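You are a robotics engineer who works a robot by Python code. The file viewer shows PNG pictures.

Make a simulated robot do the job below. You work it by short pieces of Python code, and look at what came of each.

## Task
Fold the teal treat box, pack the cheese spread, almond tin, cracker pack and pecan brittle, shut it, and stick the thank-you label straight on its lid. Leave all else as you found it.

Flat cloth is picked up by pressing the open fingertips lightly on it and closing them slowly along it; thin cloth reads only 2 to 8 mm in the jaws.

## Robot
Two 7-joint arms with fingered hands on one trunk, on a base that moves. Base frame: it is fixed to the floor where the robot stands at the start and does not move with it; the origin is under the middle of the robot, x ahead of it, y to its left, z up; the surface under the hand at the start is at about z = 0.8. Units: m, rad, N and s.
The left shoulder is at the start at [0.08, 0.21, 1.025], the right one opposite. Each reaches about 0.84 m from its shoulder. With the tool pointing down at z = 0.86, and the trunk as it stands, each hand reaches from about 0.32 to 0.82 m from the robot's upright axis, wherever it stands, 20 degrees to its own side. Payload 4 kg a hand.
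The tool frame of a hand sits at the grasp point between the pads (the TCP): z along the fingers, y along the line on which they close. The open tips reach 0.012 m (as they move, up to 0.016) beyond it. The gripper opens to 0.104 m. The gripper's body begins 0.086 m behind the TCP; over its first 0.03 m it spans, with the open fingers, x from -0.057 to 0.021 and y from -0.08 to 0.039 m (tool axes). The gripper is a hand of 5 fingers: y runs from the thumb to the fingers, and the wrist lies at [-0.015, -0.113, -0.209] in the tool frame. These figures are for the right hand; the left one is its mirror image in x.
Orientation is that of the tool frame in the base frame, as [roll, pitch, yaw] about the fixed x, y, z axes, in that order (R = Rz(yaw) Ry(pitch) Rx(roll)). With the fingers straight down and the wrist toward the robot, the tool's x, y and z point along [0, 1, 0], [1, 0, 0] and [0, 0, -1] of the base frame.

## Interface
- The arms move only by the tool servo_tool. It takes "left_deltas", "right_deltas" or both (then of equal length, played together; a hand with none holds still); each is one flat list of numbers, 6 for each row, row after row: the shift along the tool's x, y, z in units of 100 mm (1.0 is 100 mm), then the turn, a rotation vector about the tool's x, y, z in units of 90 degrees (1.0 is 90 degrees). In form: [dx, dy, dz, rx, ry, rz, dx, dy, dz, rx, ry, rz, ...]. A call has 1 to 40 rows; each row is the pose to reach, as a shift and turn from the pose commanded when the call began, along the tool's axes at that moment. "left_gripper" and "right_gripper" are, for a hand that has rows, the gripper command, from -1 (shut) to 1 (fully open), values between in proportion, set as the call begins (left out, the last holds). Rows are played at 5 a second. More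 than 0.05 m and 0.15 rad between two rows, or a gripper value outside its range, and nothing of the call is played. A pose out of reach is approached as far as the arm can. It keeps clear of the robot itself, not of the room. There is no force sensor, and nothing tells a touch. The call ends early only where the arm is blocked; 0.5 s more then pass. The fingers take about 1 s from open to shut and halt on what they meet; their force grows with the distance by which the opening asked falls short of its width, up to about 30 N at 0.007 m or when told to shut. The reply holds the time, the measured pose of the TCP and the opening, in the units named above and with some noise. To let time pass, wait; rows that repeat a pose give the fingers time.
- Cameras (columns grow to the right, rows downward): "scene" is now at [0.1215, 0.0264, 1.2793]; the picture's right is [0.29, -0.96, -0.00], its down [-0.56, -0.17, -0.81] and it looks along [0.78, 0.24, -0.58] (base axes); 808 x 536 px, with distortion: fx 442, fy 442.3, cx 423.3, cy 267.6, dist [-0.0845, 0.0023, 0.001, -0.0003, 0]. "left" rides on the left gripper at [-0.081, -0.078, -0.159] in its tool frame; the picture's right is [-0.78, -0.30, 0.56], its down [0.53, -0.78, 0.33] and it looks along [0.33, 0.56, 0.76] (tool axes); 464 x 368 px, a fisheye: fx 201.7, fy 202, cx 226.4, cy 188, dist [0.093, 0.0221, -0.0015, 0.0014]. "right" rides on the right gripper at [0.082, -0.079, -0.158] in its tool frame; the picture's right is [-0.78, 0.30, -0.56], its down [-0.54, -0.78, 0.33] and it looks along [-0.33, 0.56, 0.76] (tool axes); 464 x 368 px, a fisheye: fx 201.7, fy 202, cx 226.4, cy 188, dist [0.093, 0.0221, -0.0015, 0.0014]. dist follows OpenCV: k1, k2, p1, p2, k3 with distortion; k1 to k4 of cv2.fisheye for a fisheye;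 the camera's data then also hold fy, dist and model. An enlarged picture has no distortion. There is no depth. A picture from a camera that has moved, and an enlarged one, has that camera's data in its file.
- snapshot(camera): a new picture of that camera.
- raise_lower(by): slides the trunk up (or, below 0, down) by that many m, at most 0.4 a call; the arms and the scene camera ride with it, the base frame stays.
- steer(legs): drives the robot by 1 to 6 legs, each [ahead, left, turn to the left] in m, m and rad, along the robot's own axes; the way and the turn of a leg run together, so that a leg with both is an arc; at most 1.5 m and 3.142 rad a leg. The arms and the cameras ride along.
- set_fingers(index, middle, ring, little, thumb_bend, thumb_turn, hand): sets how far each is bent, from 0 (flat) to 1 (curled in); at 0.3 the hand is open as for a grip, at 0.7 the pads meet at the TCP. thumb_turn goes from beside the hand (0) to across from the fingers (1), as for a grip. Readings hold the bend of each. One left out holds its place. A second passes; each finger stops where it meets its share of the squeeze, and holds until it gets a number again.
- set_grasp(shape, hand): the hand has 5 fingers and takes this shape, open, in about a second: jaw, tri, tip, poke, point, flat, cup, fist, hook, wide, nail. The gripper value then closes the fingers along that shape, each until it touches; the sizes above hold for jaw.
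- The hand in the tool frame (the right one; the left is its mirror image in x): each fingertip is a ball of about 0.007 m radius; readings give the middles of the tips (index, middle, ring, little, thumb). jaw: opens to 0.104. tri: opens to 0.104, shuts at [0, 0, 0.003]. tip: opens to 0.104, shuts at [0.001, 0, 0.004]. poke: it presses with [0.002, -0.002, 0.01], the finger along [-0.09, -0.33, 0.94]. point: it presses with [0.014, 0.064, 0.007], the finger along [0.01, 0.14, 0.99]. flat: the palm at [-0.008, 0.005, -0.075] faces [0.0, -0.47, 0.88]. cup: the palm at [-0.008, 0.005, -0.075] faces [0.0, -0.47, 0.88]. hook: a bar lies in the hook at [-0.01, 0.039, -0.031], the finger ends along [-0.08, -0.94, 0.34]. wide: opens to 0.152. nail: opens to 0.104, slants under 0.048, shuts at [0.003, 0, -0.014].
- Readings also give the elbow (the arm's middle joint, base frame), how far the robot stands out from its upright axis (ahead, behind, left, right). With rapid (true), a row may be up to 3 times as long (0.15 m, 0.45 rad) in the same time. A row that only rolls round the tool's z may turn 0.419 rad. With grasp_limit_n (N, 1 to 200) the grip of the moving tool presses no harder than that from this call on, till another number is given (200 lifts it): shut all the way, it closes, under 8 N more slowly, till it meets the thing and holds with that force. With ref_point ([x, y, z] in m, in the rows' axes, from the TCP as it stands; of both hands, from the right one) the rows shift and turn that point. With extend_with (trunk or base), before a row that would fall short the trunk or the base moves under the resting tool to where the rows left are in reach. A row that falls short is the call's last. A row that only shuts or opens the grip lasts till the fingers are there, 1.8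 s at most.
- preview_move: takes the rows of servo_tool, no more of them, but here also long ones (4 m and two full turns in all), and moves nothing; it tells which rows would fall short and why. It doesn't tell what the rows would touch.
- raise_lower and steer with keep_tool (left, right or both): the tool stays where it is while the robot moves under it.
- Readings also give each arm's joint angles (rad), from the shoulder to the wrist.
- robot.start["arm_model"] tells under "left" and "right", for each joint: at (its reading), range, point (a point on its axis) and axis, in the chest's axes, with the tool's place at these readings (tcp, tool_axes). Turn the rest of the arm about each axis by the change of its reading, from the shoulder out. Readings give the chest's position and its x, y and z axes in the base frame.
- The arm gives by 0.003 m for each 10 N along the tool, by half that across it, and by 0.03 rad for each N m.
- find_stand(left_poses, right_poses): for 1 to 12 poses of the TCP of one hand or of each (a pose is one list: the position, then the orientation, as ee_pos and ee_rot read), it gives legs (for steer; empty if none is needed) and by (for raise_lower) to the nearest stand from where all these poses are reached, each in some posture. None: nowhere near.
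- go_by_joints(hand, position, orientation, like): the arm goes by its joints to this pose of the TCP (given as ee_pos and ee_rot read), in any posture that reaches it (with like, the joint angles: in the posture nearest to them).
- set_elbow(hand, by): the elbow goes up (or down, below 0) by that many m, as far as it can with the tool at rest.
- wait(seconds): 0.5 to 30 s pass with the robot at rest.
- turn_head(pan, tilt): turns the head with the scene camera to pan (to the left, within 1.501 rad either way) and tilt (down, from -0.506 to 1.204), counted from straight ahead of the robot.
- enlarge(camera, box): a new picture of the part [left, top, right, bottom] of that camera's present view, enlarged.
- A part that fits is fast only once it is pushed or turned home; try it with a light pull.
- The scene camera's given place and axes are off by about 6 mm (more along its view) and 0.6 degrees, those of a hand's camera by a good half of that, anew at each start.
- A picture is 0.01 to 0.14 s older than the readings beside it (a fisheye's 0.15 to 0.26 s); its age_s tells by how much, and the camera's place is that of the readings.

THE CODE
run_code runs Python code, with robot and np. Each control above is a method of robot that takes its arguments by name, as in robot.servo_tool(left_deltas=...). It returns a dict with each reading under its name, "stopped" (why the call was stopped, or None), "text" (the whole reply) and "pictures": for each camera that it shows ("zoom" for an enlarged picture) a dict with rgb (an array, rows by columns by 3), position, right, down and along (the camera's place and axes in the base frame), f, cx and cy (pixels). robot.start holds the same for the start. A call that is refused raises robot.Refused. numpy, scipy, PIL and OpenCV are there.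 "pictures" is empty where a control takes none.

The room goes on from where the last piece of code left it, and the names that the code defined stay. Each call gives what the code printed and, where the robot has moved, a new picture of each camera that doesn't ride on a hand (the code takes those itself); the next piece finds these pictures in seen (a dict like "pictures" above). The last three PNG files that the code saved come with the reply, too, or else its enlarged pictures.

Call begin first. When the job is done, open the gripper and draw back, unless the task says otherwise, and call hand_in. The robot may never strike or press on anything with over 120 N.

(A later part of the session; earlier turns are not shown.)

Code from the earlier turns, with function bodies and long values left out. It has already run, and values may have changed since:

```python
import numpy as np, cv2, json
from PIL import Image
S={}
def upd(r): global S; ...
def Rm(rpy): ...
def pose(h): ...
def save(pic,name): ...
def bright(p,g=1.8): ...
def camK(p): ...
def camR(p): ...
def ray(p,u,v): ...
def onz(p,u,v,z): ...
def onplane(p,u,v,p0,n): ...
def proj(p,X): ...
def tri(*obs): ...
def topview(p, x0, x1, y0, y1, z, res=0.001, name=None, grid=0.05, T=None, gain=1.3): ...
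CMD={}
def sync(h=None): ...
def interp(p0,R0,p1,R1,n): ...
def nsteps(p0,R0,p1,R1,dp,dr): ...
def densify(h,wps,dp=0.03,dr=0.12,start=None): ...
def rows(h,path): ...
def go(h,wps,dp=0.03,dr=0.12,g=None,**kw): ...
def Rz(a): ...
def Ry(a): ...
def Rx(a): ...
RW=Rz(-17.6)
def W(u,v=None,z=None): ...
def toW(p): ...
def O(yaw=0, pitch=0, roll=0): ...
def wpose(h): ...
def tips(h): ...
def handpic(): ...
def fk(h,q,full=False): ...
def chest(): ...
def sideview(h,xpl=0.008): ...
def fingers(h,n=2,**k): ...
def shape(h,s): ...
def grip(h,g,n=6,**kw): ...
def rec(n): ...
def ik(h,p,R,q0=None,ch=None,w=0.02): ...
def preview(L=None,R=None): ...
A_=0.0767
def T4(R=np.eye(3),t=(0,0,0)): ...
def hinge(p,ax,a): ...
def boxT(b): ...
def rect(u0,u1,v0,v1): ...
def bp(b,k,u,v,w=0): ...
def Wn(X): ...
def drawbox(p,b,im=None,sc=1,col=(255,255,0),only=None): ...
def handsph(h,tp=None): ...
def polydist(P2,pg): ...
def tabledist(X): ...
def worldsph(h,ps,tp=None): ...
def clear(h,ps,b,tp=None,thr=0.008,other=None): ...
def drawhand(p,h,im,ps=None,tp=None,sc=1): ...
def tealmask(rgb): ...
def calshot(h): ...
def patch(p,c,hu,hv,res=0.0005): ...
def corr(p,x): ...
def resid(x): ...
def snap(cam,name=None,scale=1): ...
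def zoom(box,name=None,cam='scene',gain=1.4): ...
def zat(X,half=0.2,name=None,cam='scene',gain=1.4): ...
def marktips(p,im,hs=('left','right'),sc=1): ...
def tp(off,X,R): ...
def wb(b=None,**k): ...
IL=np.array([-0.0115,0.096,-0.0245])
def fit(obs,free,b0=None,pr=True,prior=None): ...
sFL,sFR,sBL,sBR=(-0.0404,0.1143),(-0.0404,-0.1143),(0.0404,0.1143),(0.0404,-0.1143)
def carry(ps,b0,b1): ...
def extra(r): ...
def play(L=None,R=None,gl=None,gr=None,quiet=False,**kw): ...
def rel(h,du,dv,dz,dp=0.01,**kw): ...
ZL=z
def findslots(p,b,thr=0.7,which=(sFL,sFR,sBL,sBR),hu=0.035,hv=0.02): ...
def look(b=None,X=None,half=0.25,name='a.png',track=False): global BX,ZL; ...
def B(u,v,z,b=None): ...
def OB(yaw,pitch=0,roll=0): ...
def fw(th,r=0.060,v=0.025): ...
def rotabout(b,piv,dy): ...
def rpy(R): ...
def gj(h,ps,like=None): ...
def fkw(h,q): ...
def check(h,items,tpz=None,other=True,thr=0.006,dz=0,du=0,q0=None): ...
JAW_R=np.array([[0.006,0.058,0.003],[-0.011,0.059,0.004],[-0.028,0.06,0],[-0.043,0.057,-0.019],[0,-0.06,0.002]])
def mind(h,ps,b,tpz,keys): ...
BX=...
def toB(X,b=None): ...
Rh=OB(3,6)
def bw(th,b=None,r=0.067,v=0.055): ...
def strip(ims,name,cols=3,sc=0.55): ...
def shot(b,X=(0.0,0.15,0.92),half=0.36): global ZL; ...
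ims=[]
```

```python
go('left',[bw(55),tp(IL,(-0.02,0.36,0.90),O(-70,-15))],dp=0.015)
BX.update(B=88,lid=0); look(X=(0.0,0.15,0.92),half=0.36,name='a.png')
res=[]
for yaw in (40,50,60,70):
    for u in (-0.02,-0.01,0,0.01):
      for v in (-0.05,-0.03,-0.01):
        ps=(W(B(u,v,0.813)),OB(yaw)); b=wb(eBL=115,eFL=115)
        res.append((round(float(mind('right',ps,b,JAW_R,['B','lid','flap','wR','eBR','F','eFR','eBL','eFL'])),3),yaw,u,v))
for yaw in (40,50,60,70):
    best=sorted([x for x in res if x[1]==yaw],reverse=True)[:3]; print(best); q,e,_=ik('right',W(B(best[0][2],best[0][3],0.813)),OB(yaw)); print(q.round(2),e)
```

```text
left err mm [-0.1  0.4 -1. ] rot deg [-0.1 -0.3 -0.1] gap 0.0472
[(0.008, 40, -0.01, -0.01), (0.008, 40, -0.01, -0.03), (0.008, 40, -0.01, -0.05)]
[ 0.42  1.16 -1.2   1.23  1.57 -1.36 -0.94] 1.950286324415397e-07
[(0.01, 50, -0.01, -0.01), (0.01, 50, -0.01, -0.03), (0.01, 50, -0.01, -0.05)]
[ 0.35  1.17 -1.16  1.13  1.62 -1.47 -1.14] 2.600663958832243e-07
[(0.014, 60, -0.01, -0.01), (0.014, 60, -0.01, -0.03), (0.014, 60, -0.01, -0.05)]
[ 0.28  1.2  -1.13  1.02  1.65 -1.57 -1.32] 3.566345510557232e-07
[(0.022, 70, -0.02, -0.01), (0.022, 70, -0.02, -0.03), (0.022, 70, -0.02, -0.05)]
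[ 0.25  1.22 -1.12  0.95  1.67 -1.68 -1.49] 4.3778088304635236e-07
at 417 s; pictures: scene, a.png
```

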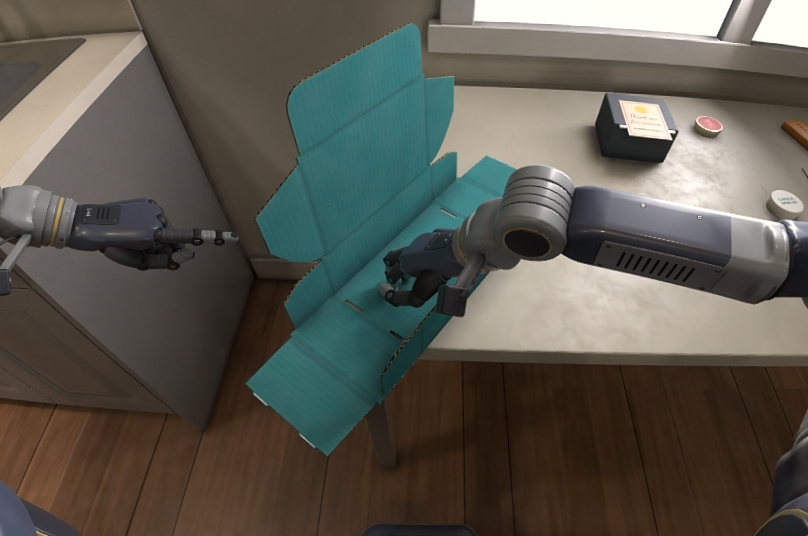

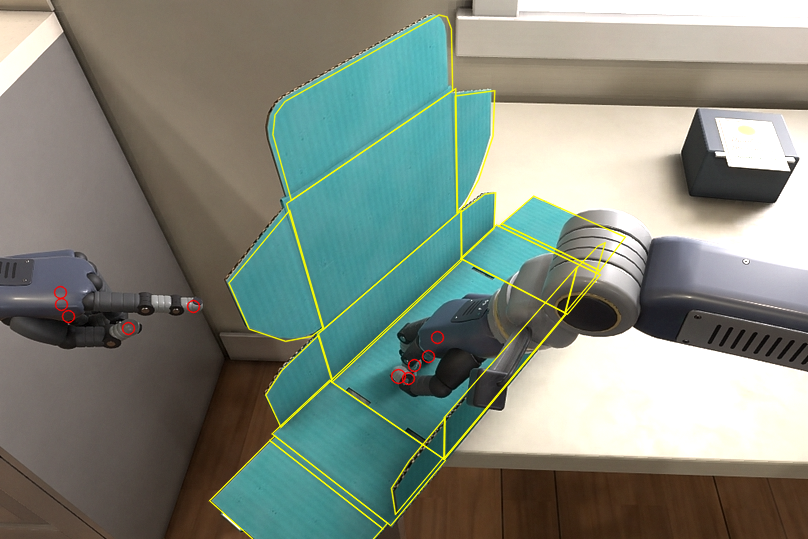

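```python
BX['B']=87.5
def pathclear(h,wps,b=None,tpz=None,thr=0.012,skip=(),other=True):
    b=b or BX; o='right' if h=='left' else 'left'; oth=worldsph(o,CMD[o]) if other else None; out={}
    for i,ps in enumerate(densify(h,wps,0.015,0.08)):
        for k,v in clear(h,ps,b,tpz,thr,oth).items():
            if any(s in k for s in skip): continue
            if k not in out or v<out[k][0]: out[k]=(v,i)
    return out
rel('right',0,0,0.02,dp=0.005); rel('right',0,0,0.11,dp=0.02); upd(robot.wait(seconds=0.5)); sync()
wp=[(W(B(-0.07,-0.03,0.94)),OB(30)),(W(B(-0.04,-0.03,0.93)),OB(65))]; print(pathclear('right',wp))
go('right',wp[:1]); shape('right','jaw'); upd(robot.wait(seconds=1.2))
wp=wp[1:]+[(W(B(-0.015,-0.03,0.9)),OB(65)),(W(B(-0.015,-0.03,0.822)),OB(65))]; print(pathclear('right',wp))
go('right',wp,dp=0.02); upd(robot.wait(seconds=0.5)); print(toB(tips('right')))
rel('right',0,0,0.804-pose('right')[0][2],dp=0.004); print(toB(tips('right')))
look(X=(0.0,0.13,0.87),half=0.3,name='a.png',track=True)
def ebl(th,l=0.058,h=0.036):
    return tp(IL,bp(wb(eBL=th),'eBL',A_+h,0.1165+l,-0.011),OB(np.interp(th,[0,50,115],[-135,-115,-75]),np.interp(th,[0,115],[-12,-5])))
def efl(th,l=0.058,h=0.036):
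    return tp(IL,bp(wb(eFL=th),'eFL',-A_-h,0.1165+l,-0.011),OB(np.interp(th,[0,50,115],[-60,-75,-105]),np.interp(th,[0,115],[15,5])))
check('left',[(th,ebl(th),wb(eBL=max(th,0))) for th in (-15,0,30,60,90,115)])
check('left',[(th,efl(th),wb(eBL=85,eFL=max(th,0))) for th in (-15,0,30,60,90,115)])
```

```text
right err mm [-0.9 -1.   2.4] rot deg [-0.  -0.1  0.1] gap 0.0471
right err mm [-1.1 -0.4  3.7] rot deg [-0.  -0.1  0.1] gap 0.0468
{}
right err mm [ 0.9 -1.6 -2.4] rot deg [ 0.1 -0.2  0.1] gap 0.0468
{'m-base': (7, 16), 't-base': (9, 16), 'i-base': (9, 16), 'r-base': (12, 16), 'm-table': (10, 16), 't-table': (12, 16), 'i-table': (12, 16)}
right err mm [ 2.9 -1.5 -1.2] rot deg [-0.1 -0.2  0.1] gap 0.0973
[[ 0.0058  0.0228  0.8174]
 [ 0.0203  0.016   0.816 ]
 [ 0.0361  0.009   0.8205]
 [ 0.0479  0.0004  0.8395]
 [-0.0394 -0.0881  0.8188]]
right err mm [1.9 0.2 6.1] rot deg [ 1.5  0.  -0.1] gap 0.096
[[ 0.0068  0.0246  0.8094]
 [ 0.0215  0.0177  0.8101]
 [ 0.0371  0.0107  0.8128]
 [ 0.0485  0.0017  0.8319]
 [-0.0397 -0.0857  0.8093]]
1 slots
-15 ik 0.000 [ 1.2  0.8 -1.   1.5  1.6 -1.7 -1.3] elb [-0.35  0.53  0.86] {}
0 ik 0.000 [ 1.2  0.8 -1.   1.5  1.5 -1.8 -1.3] elb [-0.36  0.52  0.85] {'i-eBL': 1}
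30 ik 0.000 [ 1.4  0.6 -1.1  1.8  1.4 -1.7 -1. ] elb [-0.41  0.49  0.83] {'i-eBL': 1}
60 ik 0.000 [ 1.6  0.5 -1.3  2.1  1.2 -1.6 -0.7] elb [-0.44  0.46  0.81] {'i-eBL': 1}
90 ik 0.000 [ 1.6  0.7 -1.7  2.3  0.8 -1.3 -0. ] elb [-0.45  0.52  0.85] {'i-eBL': 1}
115 ik 0.000 [ 1.3  0.7 -1.8  2.4  0.4 -1.5  0.5] elb [-0.38  0.51  0.85] {'i-eBL': 1}
-15 ik 0.000 [ 0.1  1.3 -1.5  2.4  1.1 -2.   2. ] elb [-0.14  0.39  1.  ] {}
0 ik 0.000 [ 0.2  1.3 -1.5  2.4  1.1 -2.   2. ] elb [-0.14  0.41  1.  ] {'i-eFL': 2}
30 ik 0.000 [ 0.6  1.2 -1.5  2.5  0.9 -1.9  1.5] elb [-0.2   0.49  0.96] {'i-eFL': 1}
60 ik 0.000 [ 0.9  1.1 -1.6  2.5  0.9 -1.7  0.9] elb [-0.28  0.55  0.94] {'i-eFL': 0}
90 ik 0.000 [ 1.1  1.1 -1.5  2.3  1.  -1.5  0.4] elb [-0.32  0.57  0.93] {'i-eFL': 0}
115 ik 0.000 [ 1.1  1.1 -1.5  2.2  1.1 -1.4  0.1] elb [-0.31  0.57  0.93] {'i-eFL': 0}
at 432 s; pictures: scene, a.png
```

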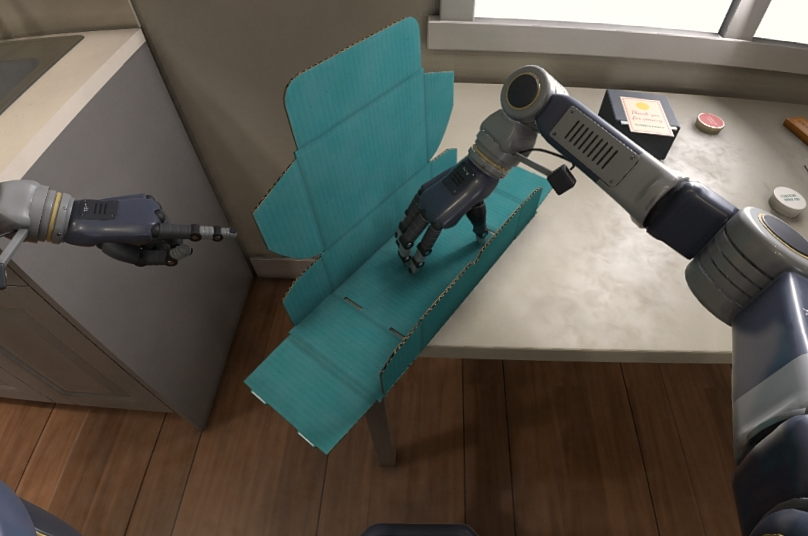

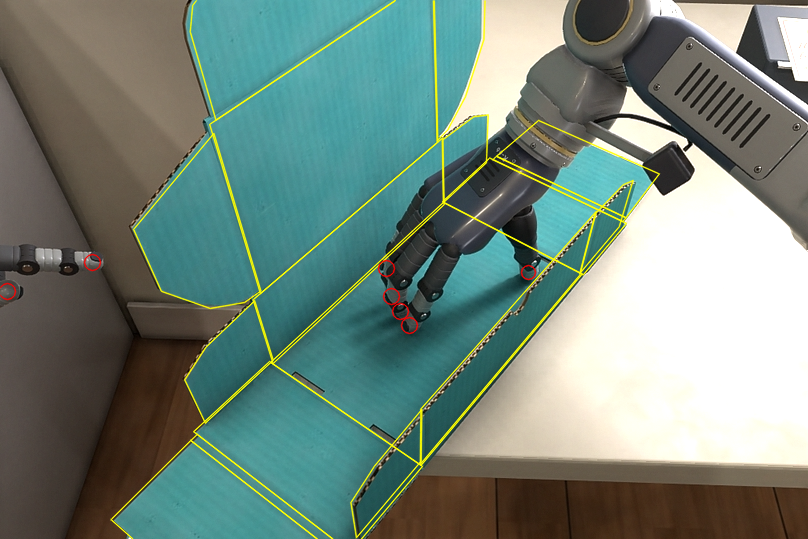

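```python
def ebl(th,l=0.058,h=0.034):
    return tp(IL,bp(wb(eBL=th),'eBL',A_+h,0.1165+l,-0.011),OB(np.interp(th,[0,50,115],[-135,-118,-85]),np.interp(th,[0,115],[-10,-5])))
p0=ebl(-20); wp=[(p0[0]+RW@Rz(BX['yaw'])@np.array([0.02,0.04,0.02]),p0[1]),p0]
print(pathclear('left',wp)); print(preview(L=densify('left',wp+[ebl(t) for t in range(0,116,10)])))
go('left',wp,dp=0.02)
ims=[]
go('left',[ebl(t) for t in range(-15,61,5)],dp=0.01); ims.append(shot(wb(eBL=60),B(0.03,0.12,0.84),0.2))
go('left',[ebl(t) for t in range(65,116,5)],dp=0.01); upd(robot.wait(seconds=1.5)); ims.append(shot(wb(eBL=115),B(0.03,0.12,0.84),0.2))
go('left',[ebl(t) for t in range(112,59,-4)],dp=0.01); upd(robot.wait(seconds=1)); ims.append(shot(wb(eBL=87),B(0.03,0.12,0.84),0.2))
strip(ims,'a.png',cols=2,sc=0.8); pl=snap('left'); Image.fromarray(drawbox(pl,wb(eBL=87),sc=2)).save('b.png')
```

```text
{}
every row is in reach
left fingertips at the last pose, as now bent (base frame): [[0.87, 0.387, 0.841], [0.82, 0.484, 0.862], [0.829, 0.496, 0.868], [0.839, 0.503, 0.872], [0.831, 0.436, 0.843]]
left err mm [-2.2  0.4  1.5] rot deg [ 0.1 -0.   0.1] gap 0.0472
left err mm [-0.   0.   1.2] rot deg [-0.1 -0.3  0.2] gap 0.0434
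left err mm [-1.1  0.1  1.3] rot deg [-0.2 -0.7  0.2] gap 0.0455
left err mm [-3.2  0.4  1.3] rot deg [-0.4 -0.5 -0.6] gap 0.0514
at 455 s; pictures: scene, a.png, b.png
```

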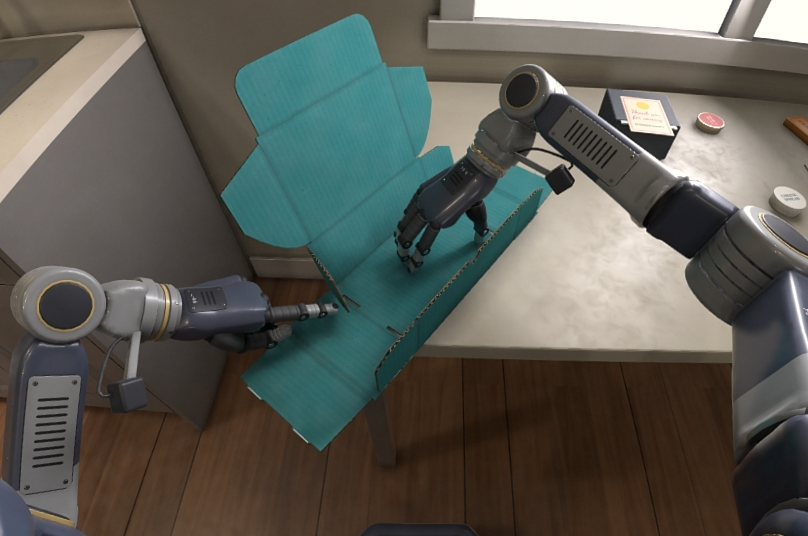

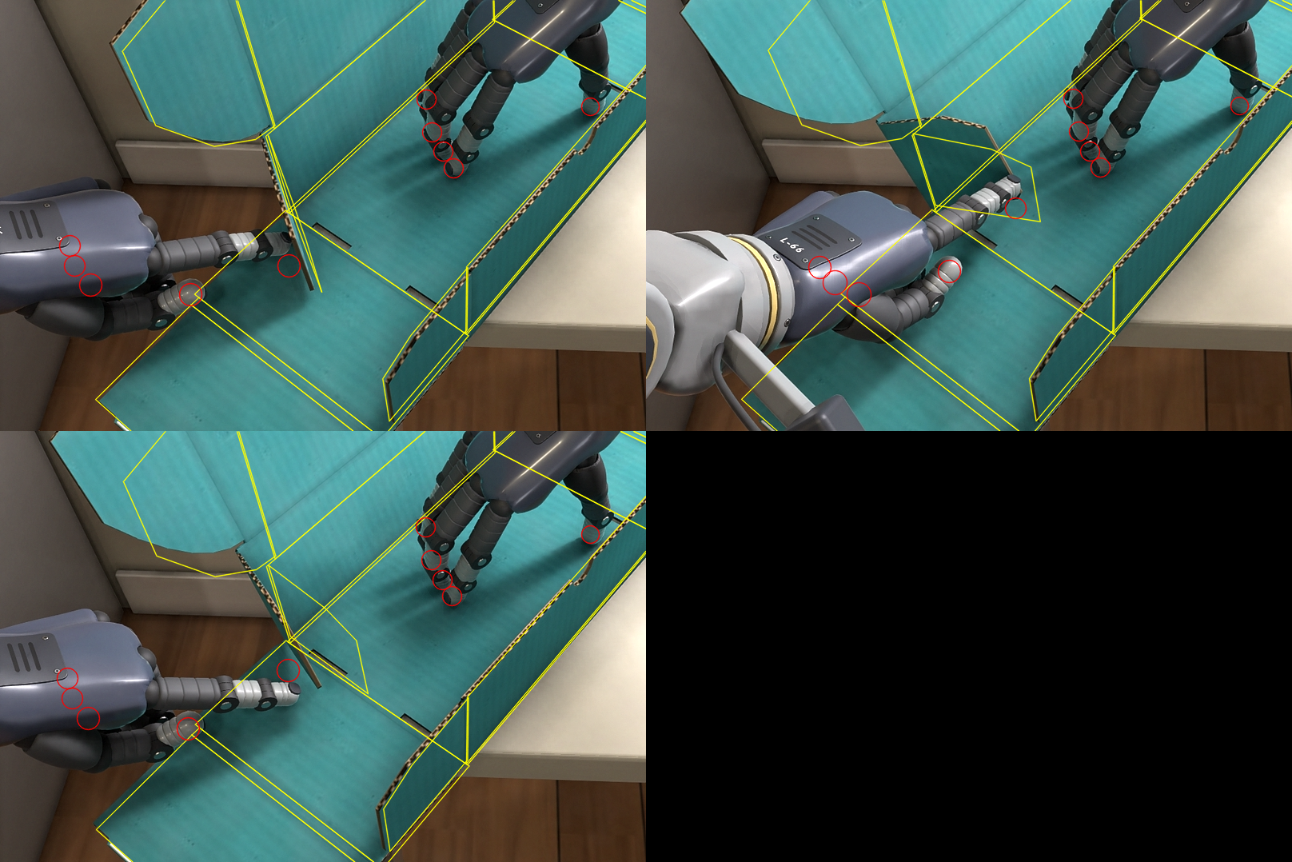

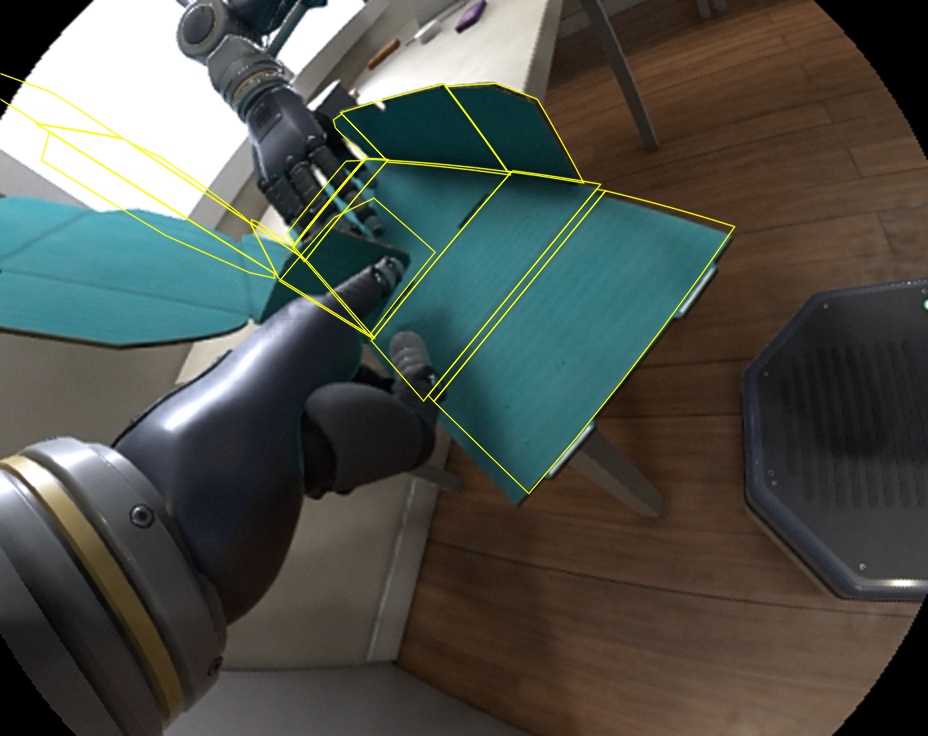

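```python
rel('left',*(Rz(BX['yaw'])@np.array([0,0.07,0.02])),dp=0.015)
BX.update(B=68,eBL=68,lid=-2); look(X=(0.0,0.15,0.9),half=0.33,name='a.png'); Image.fromarray(bright(ZL,1.4)).save('b.png'); print(S['left_fingertips'])
```

```text
left err mm [-0.2  1.2  2.1] rot deg [-0.1 -0.3  0.2] gap 0.0474
[[-0.0123, 0.098, -0.0263], [0.0103, -0.0075, -0.0573], [0.0235, -0.0103, -0.0632], [0.0353, -0.0084, -0.0666], [-0.0124, 0.0365, -0.0338]]
at 459 s; pictures: scene, a.png, b.png
```

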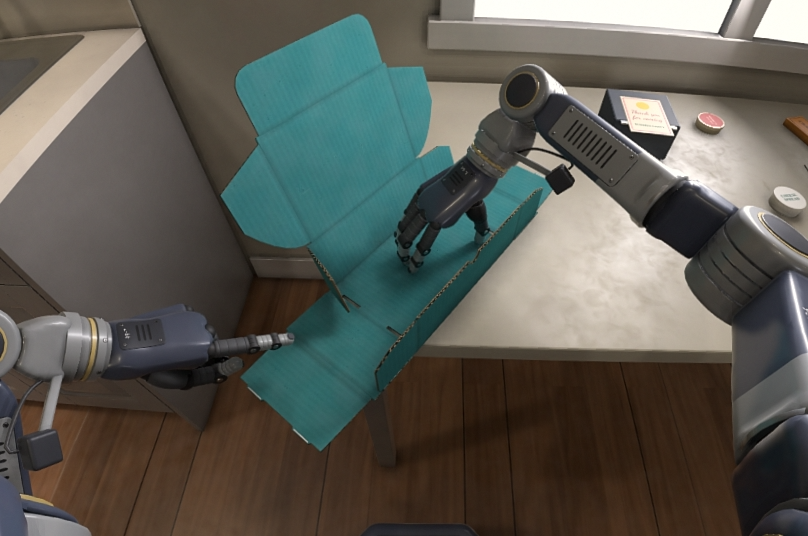

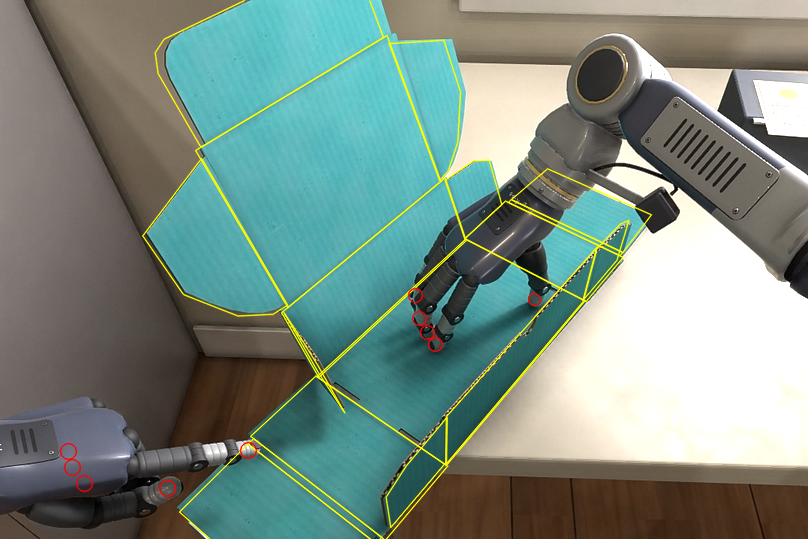

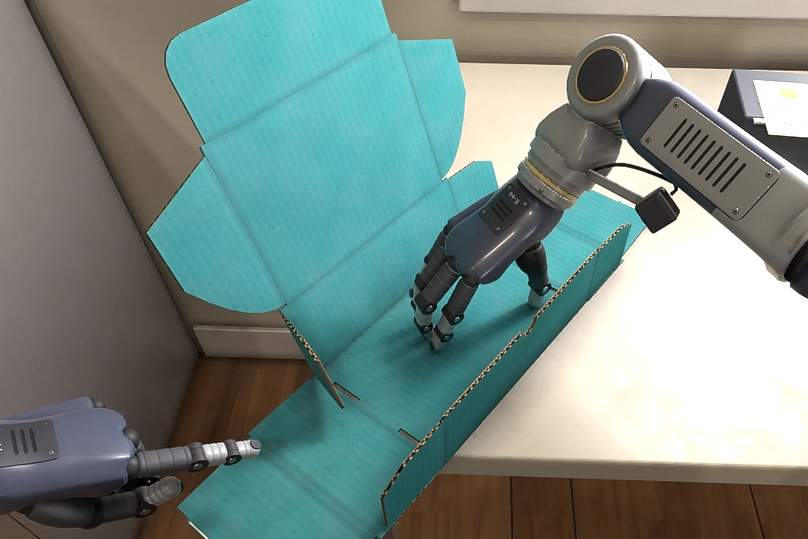

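```python
BX=fit([(ZL,'base',sBL,(346,392)),(ZL,'base',sFL,(408,437)),(ZL,'lid',(0.304,0.11),(201,147)),(ZL,'wL',(0.273,0.179),(147,231)),(ZL,'wR',(0.273,-0.179),(453,39)),(ZL,'eBR',(0.137,-0.19),(493,162)),(ZL,'eBL',(0.08,0.19),(343,408)),(ZL,'bL',(0.071,0.283),(177,508)),(ZL,'eFR',(-0.137,-0.19,0),(630,226)),(ZL,'eFL',(-0.137,0.19,0),(382,496))],['u','v','yaw','B','lid','eBL','F'],BX)
go('left',[(W(-0.12,0.42,1.0),O(-60,0)),(W(-0.05,0.40,1.15),O(-70,0,25))])
shape('left','fist'); upd(robot.wait(seconds=2)); print(S['left_fingertips'],S['left_bend'])
upd(robot.turn_head(pan=0.6,tilt=0.5))
p,R=pose('left'); P=snap('scene'); print(R.T@(P['position']-p))
Image.fromarray(cv2.resize(sideview('left',-0.008),None,fx=1.6,fy=1.6)).save('a.png')
upd(robot.turn_head(pan=0,tilt=0.85));
```

```text
{'u': 0.0121, 'v': 0.1091, 'yaw': 52.2708, 'B': 67.6349, 'lid': 1.7375, 'eBL': 69.6868, 'F': 89.436} res [ 0. -1.  5.  1.  1.  0. -1.  1. -0.  0. -1. -2.  0.  1. -2. -2.  2. -3. -1.  1.]
left err mm [-2.9  0.8  2.6] rot deg [-0.2 -0.3  0.2] gap 0.0474
[[-0.0051, -0.0049, -0.0573], [0.0102, -0.0071, -0.0585], [0.0248, -0.0088, -0.0634], [0.0368, -0.0093, -0.0669], [-0.0198, 0.0187, -0.0185]] [1.0, 1.0, 1.0, 1.0, 0.85, 0.84]
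[-0.2777  0.1042 -0.3403]
at 476 s; pictures: scene, a.png
```

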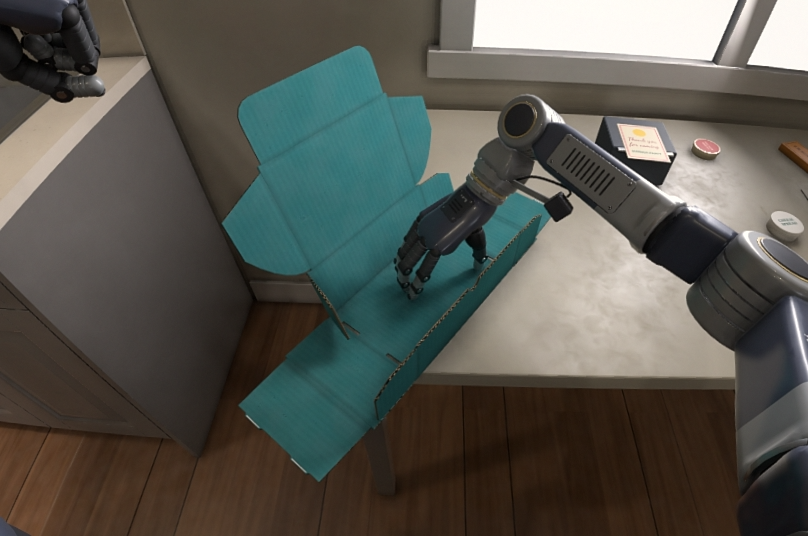

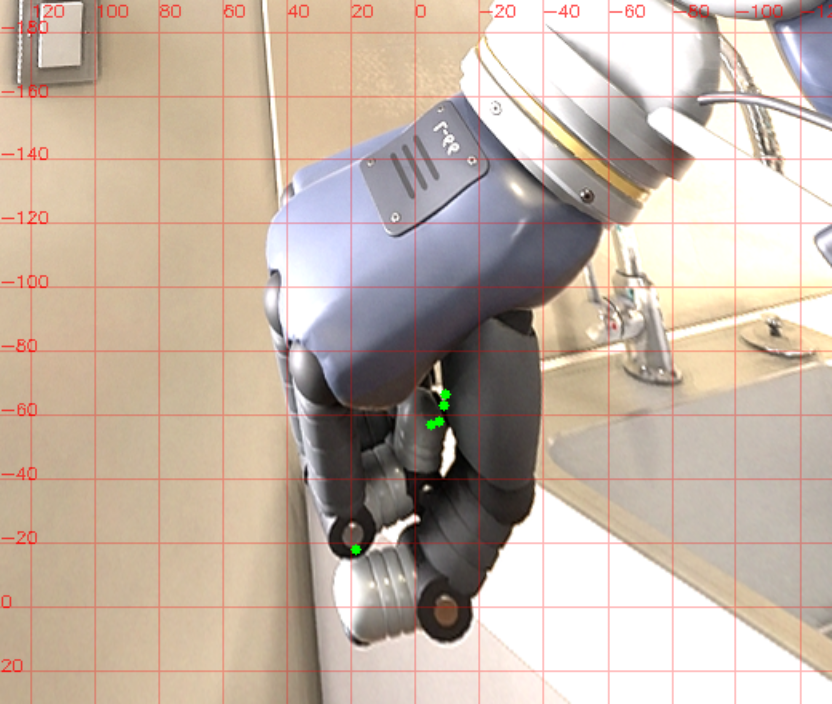

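```python
shape('left','hook'); upd(robot.wait(seconds=1.5)); fingers('left',2,thumb_bend=0.3,thumb_turn=1.0); print(S['left_fingertips'],S['left_bend'])
KL=np.array([-0.007,0.063,-0.038]); KR=KL*[-1,1,1]
def bk(th,r=0.055,v=0.07):
    return tp(KL,bp(wb(B=th),'B',A_+r,v,-0.0115),OB(np.interp(th,[50,100],[-150,-160]),np.interp(th,[50,120],[-32,-15])))
check('left',[(th,bk(th),wb(B=max(th,68))) for th in (45,55,68,90,118)])
wp=[(W(-0.06,0.42,0.95),O(-75,-20)),(bk(55)[0]+RW@np.array([-0.01,0.05,0]),bk(55)[1]),bk(55)]
print(pathclear('left',wp)); print(preview(L=densify('left',wp+[bk(t) for t in range(60,120,10)])))
```

```text
[[-0.0083, 0.032, -0.0158], [0.0096, 0.0374, -0.0099], [0.0281, 0.0306, -0.0162], [0.0471, 0.021, -0.0295], [-0.003, -0.0597, 0.001]] [0.59, 0.52, 0.58, 0.68, 0.34, 0.96]
45 ik 0.000 [ 0.5  1.  -0.7  0.6  1.8 -1.8 -1.8] elb [-0.21  0.45  0.9 ] {'m-table': 1}
55 ik 0.000 [ 0.5  1.  -0.6  0.6  1.7 -1.8 -1.7] elb [-0.21  0.45  0.9 ] {'m-table': -1}
68 ik 0.000 [ 0.5  1.  -0.6  0.7  1.6 -1.8 -1.7] elb [-0.21  0.45  0.9 ] {'m-B': 4, 'm-table': 4}
90 ik 0.000 [ 0.4  1.  -0.7  0.8  1.6 -1.9 -1.6] elb [-0.2   0.44  0.91] {'m-B': 5}
118 ik 0.000 [ 0.5  1.  -0.7  0.9  1.6 -1.8 -1.5] elb [-0.21  0.45  0.9 ] {'m-B': 5, 'i-B': 5}
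{'m-table': (-1, 32), 'i-table': (9, 32), 'r-table': (6, 32)}
every row is in reach
left fingertips at the last pose, as now bent (base frame): [[0.945, 0.406, 0.829], [0.956, 0.391, 0.824], [0.976, 0.386, 0.828], [0.999, 0.387, 0.839], [0.999, 0.47, 0.785]]
at 486 s; pictures: scene
```

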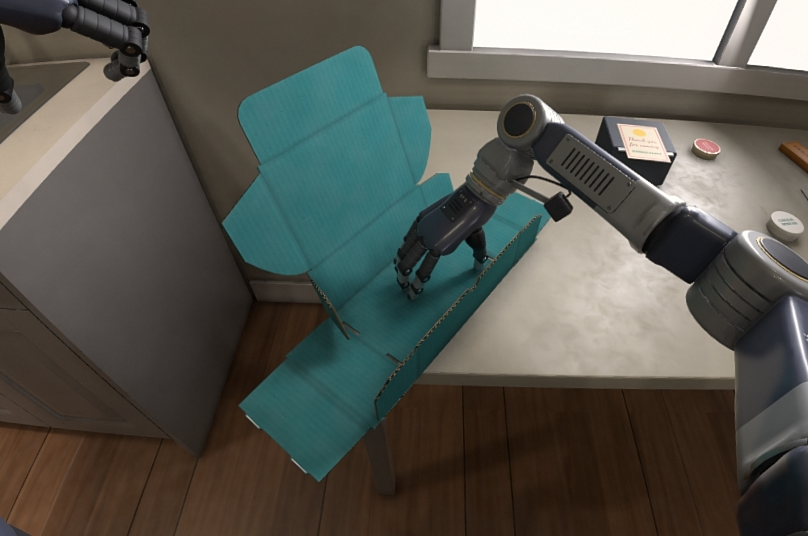

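```python
def bk(th,r=0.067,v=0.07):
    return tp(KL,bp(wb(B=th),'B',A_+r,v,-0.0115),OB(np.interp(th,[50,100],[-150,-160]),np.interp(th,[50,120],[-27,-15])))
wp=[(W(-0.06,0.42,0.95),O(-75,-20)),(bk(57)[0]+RW@np.array([-0.01,0.05,0]),bk(57)[1]),bk(57)]
print(pathclear('left',wp)); go('left',wp,dp=0.02); ims=[]
go('left',[bk(t) for t in range(60,91,2)],dp=0.01); upd(robot.wait(seconds=2)); ims.append(shot(wb(B=90)))
Image.fromarray(drawbox(snap('left'),wb(B=90),sc=2)).save('b.png')
go('left',[bk(t) for t in range(88,55,-2)],dp=0.01); upd(robot.wait(seconds=1)); ims.append(shot(BX))
strip(ims,'a.png',cols=2,sc=0.8)
```

```text
{}
left err mm [-0.6  1.8 -0.3] rot deg [-0.1 -0.4  0.3] gap 0.0802
left err mm [0.3 0.9 0.9] rot deg [-0.2 -0.4  0.5] gap 0.0796
left err mm [-0.1  1.   2.6] rot deg [ 0.1 -0.3  0.2] gap 0.08
at 508 s; pictures: scene, b.png, a.png
```

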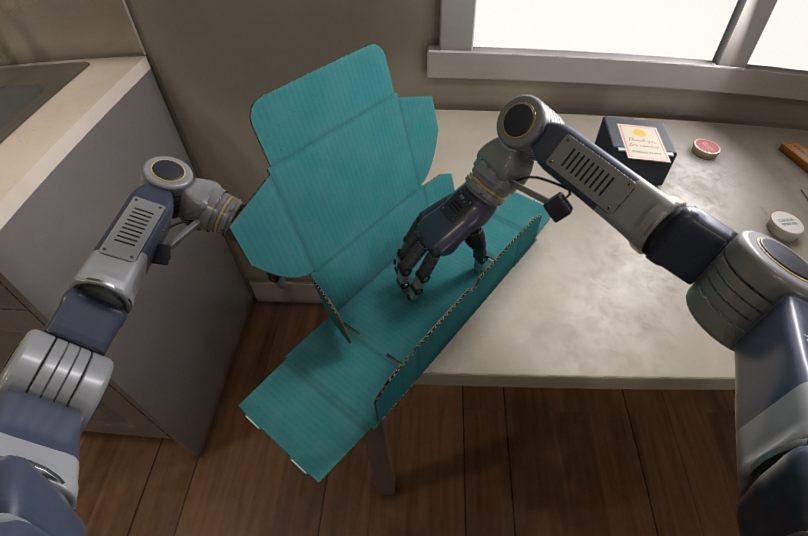

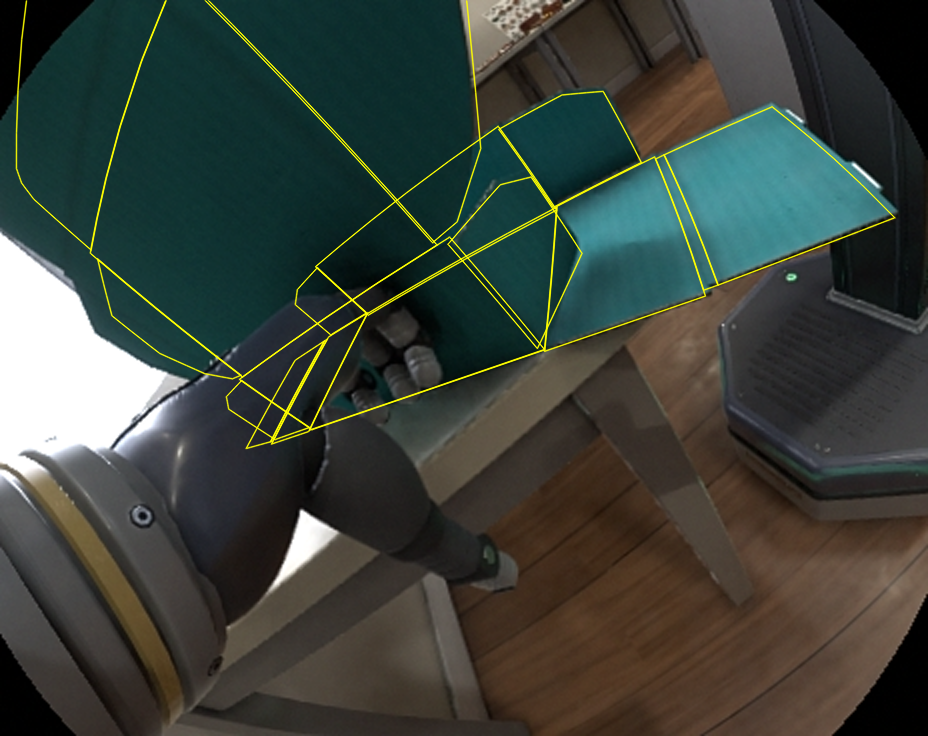

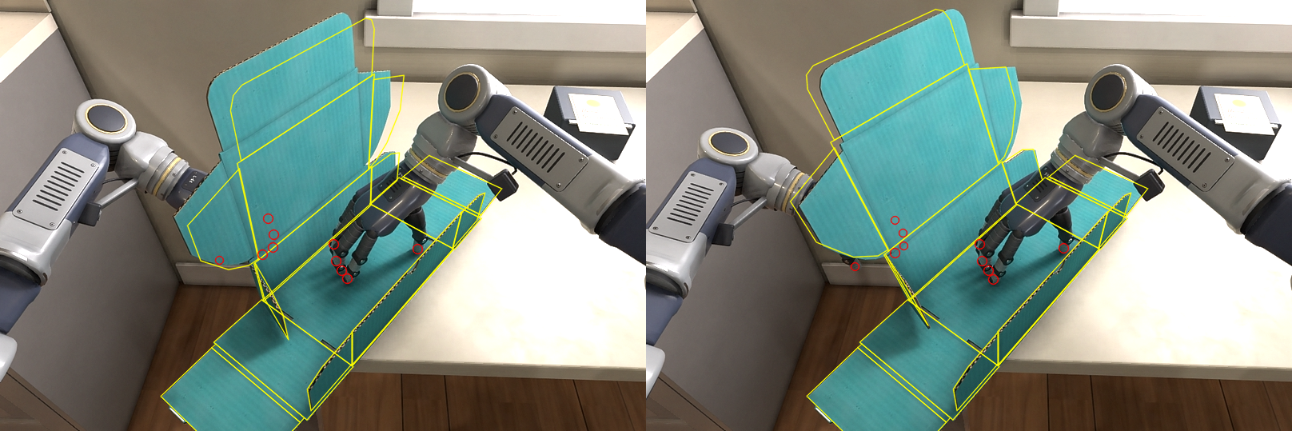

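```python
ims=[]
go('left',[bk(t) for t in range(60,97,2)],dp=0.01); upd(robot.wait(seconds=25)); ims.append(shot(wb(B=90,lid=0)))
go('left',[bk(t) for t in range(95,59,-1)],dp=0.01); upd(robot.wait(seconds=1)); ims.append(shot(wb(B=80,lid=0)))
strip(ims,'a.png',cols=2,sc=0.8)
```

```text
left err mm [-0.5  1.6  0.6] rot deg [-0.2 -0.   0.5] gap 0.0795
left err mm [-1.  -0.2  1.9] rot deg [-0.1 -0.   0.2] gap 0.08
at 551 s; pictures: scene, a.png
```

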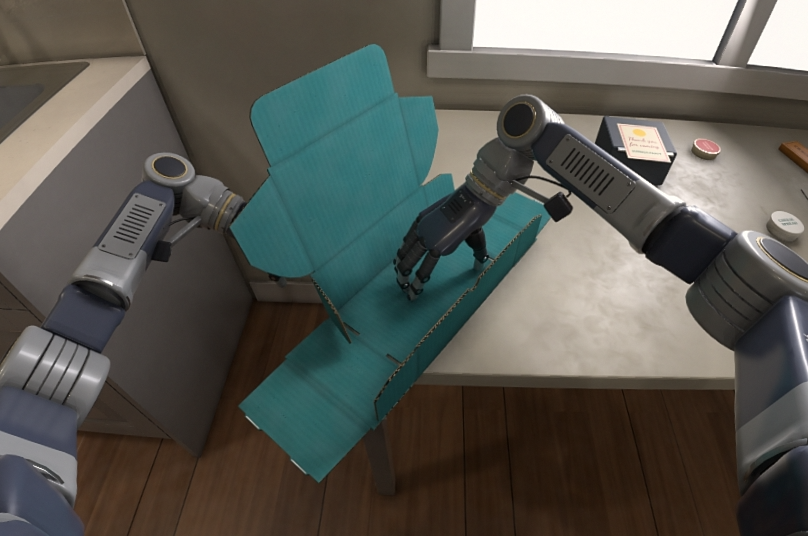

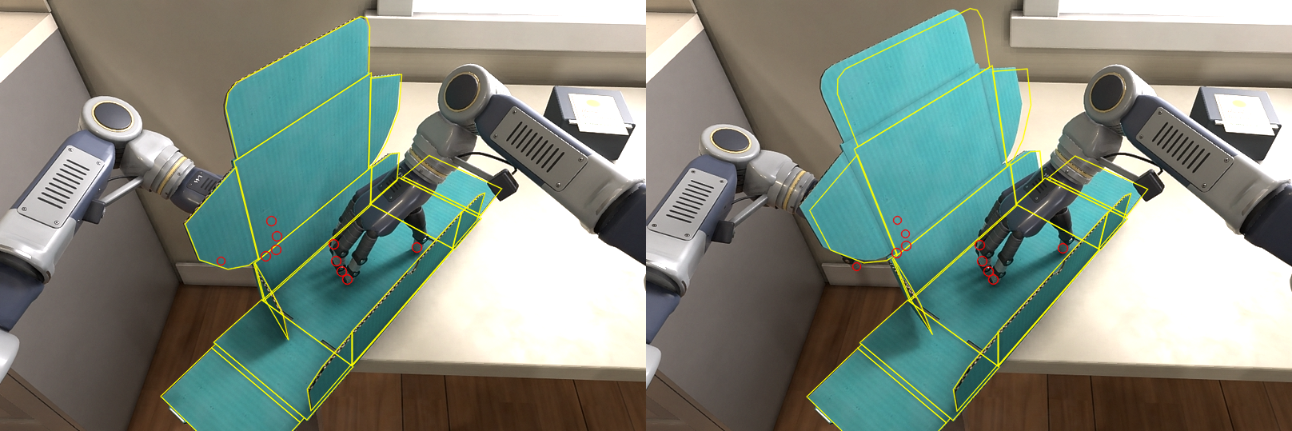

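```python
BX.update(B=74,lid=-1)
p=bk(57); go('left',[p,(p[0]+RW@np.array([-0.02,0.07,0]),p[1]),(W(-0.12,0.42,0.97),O(-55,0))],dp=0.02)
fingers('left',2,index=0,middle=1,ring=1,little=1); fingers('left',2,thumb_bend=1,thumb_turn=1); print(S['left_fingertips'])
def ebu(th,l=0.052,h=0.03):
    return tp(IL,bp(wb(eBL=th),'eBL',A_+h,0.1165+l,0.012),OB(np.interp(th,[0,70],[-40,-42]),15))
for dz in (0,0.08): check('left',[(th,ebu(th),wb(eBL=min(th,70))) for th in (85,70,45,20,-10)],dz=dz)
wp=[(ebu(88)[0]+[0,0,0.09],ebu(88)[1]),ebu(88)]; print(pathclear('left',wp)); print(preview(L=densify('left',wp+[ebu(t) for t in range(80,-11,-10)])))
```

```text
left err mm [-1.2  1.6  1.6] rot deg [ 0.1 -0.2  0.3] gap 0.0799
[[-0.0126, 0.0965, -0.0249], [0.0081, -0.0069, -0.0585], [0.0253, -0.0089, -0.0626], [0.039, -0.0113, -0.0664], [-0.0107, 0.0365, -0.0335]]
85 ik 0.000 [ 0.5  1.2 -1.4  2.2  1.  -2.   1.6] elb [-0.19  0.48  0.97] {}
70 ik 0.000 [ 0.5  1.2 -1.4  2.2  1.  -2.   1.6] elb [-0.19  0.49  0.97] {'i-eBL': -2}
45 ik 0.000 [ 0.6  1.2 -1.4  2.3  1.  -2.   1.6] elb [-0.21  0.51  0.97] {'i-eBL': 5}
20 ik 0.000 [ 0.7  1.2 -1.4  2.3  1.  -2.   1.6] elb [-0.23  0.53  0.96] {'i-eBL': 4}
-10 ik 0.000 [ 0.9  1.1 -1.4  2.3  0.9 -2.   1.4] elb [-0.26  0.54  0.93] {'i-eBL': 4}
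85 ik 0.000 [ 0.6  0.8 -1.5  2.1  0.5 -1.9  1.4] elb [-0.26  0.47  0.95] {}
70 ik 0.000 [ 0.7  0.7 -1.5  2.2  0.4 -2.   1.3] elb [-0.28  0.46  0.93] {'i-eBL': -2}
45 ik 0.000 [ 0.8  0.7 -1.6  2.2  0.4 -2.   1.2] elb [-0.31  0.47  0.92] {'i-eBL': 5}
20 ik 0.000 [ 1.   0.6 -1.7  2.3  0.3 -1.9  1.2] elb [-0.33  0.49  0.92] {'i-eBL': 4}
-10 ik 0.000 [ 1.1  0.7 -1.7  2.3  0.4 -1.9  1.1] elb [-0.36  0.5   0.92] {'i-eBL': 4}
{'i-wL': (11, 1), 'i-eBL': (12, 21)}
every row is in reach
left fingertips at the last pose, as now bent (base frame): [[0.887, 0.476, 0.833], [0.798, 0.505, 0.891], [0.799, 0.521, 0.896], [0.799, 0.535, 0.901], [0.831, 0.482, 0.857]]
at 564 s; pictures: scene
```

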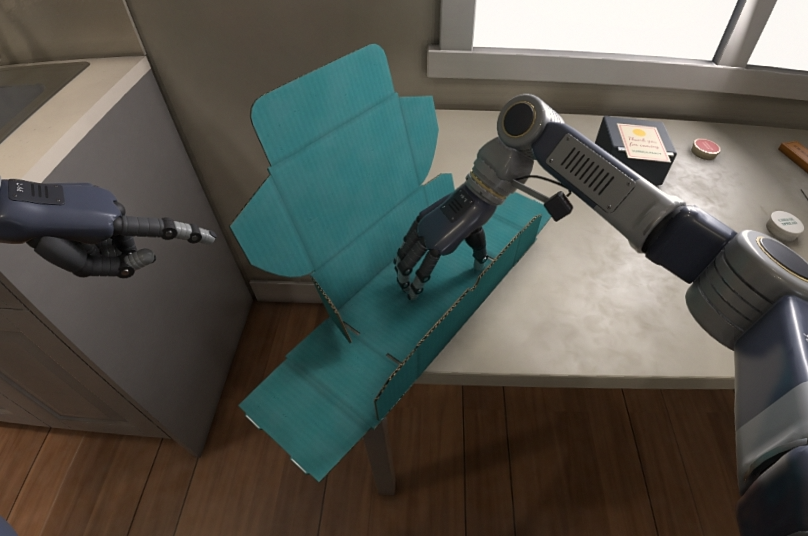

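```python
go('left',[(W(-0.15,0.33,0.99),O(-20,10))]+wp,dp=0.02); ims=[]
ims.append(shot(BX,B(0.03,0.12,0.84),0.2))
go('left',[ebu(t) for t in range(85,29,-5)],dp=0.01); ims.append(shot(wb(eBL=30),B(0.03,0.12,0.84),0.2))
go('left',[ebu(t) for t in range(25,-11,-5)],dp=0.01); ims.append(shot(wb(eBL=-10),B(0.03,0.12,0.84),0.2))
Image.fromarray(drawbox(snap('left'),wb(eBL=-10),sc=2)).save('b.png')
strip(ims,'a.png',cols=2,sc=0.8)
```

```text
left err mm [ 2.2  0.6 -0.3] rot deg [ 0.  -0.2  0.1] gap 0.0453
left err mm [0.1 2.3 0. ] rot deg [-0.  -0.2  0.2] gap 0.0455
left err mm [-0.6 -0.   1.3] rot deg [-0.  -0.2  0.1] gap 0.0508
at 580 s; pictures: scene, b.png, a.png
```

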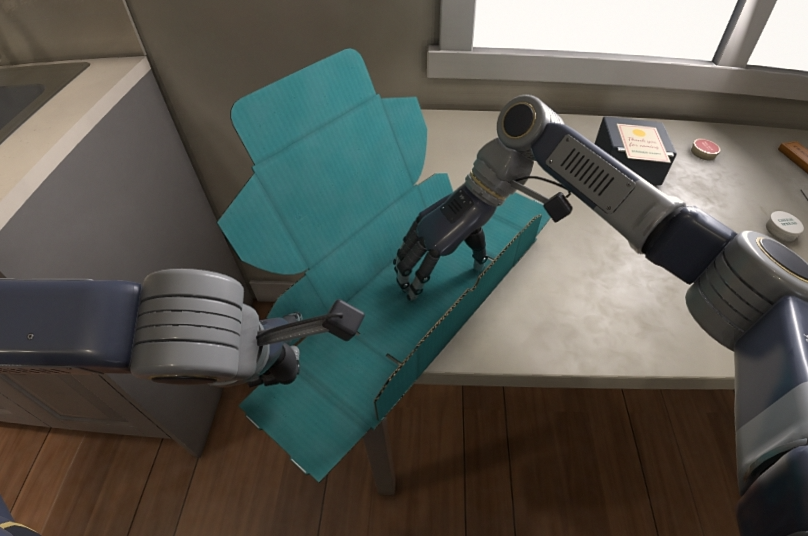

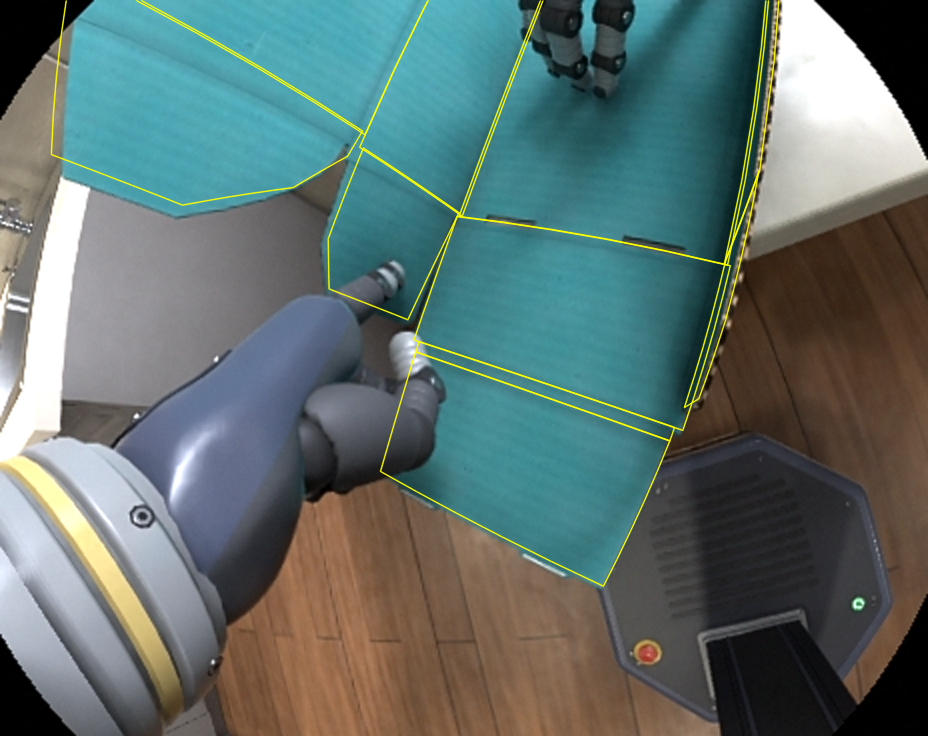

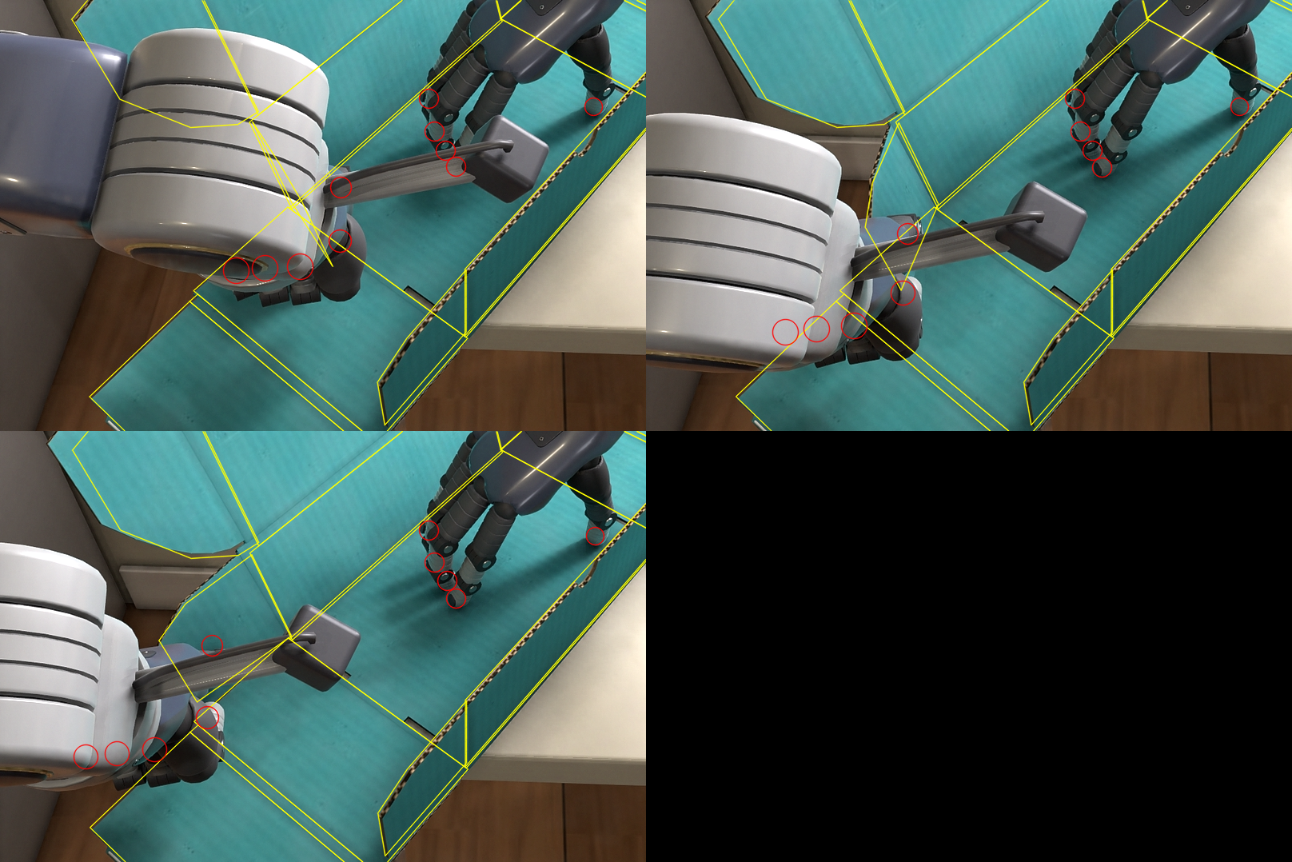

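```python
go('left',[ebu(t) for t in range(-5,56,5)],dp=0.01)
p=ebu(55); go('left',[(p[0]+RW@Rz(BX['yaw'])@np.array([-0.03,0.06,0.05]),p[1]),(W(-0.15,0.42,0.98),O(-50,0))],dp=0.02)
look(wb(eBL=25),X=(0.0,0.15,0.9),half=0.33,name='a.png')
shape('left','hook'); upd(robot.wait(seconds=1.5)); fingers('left',2,thumb_bend=0.3,thumb_turn=1.0); print(S['left_fingertips'])
```

```text
left err mm [-0.1  1.3  0.6] rot deg [-0.  -0.1  0.3] gap 0.0453
left err mm [-2.7 -0.6  0.7] rot deg [-0.2 -0.6 -0.2] gap 0.0453
[[-0.0079, 0.0325, -0.0157], [0.0108, 0.0367, -0.0097], [0.0282, 0.0305, -0.0166], [0.0467, 0.0215, -0.0301], [0.0003, -0.0598, 0.0005]]
at 598 s; pictures: scene, a.png
```

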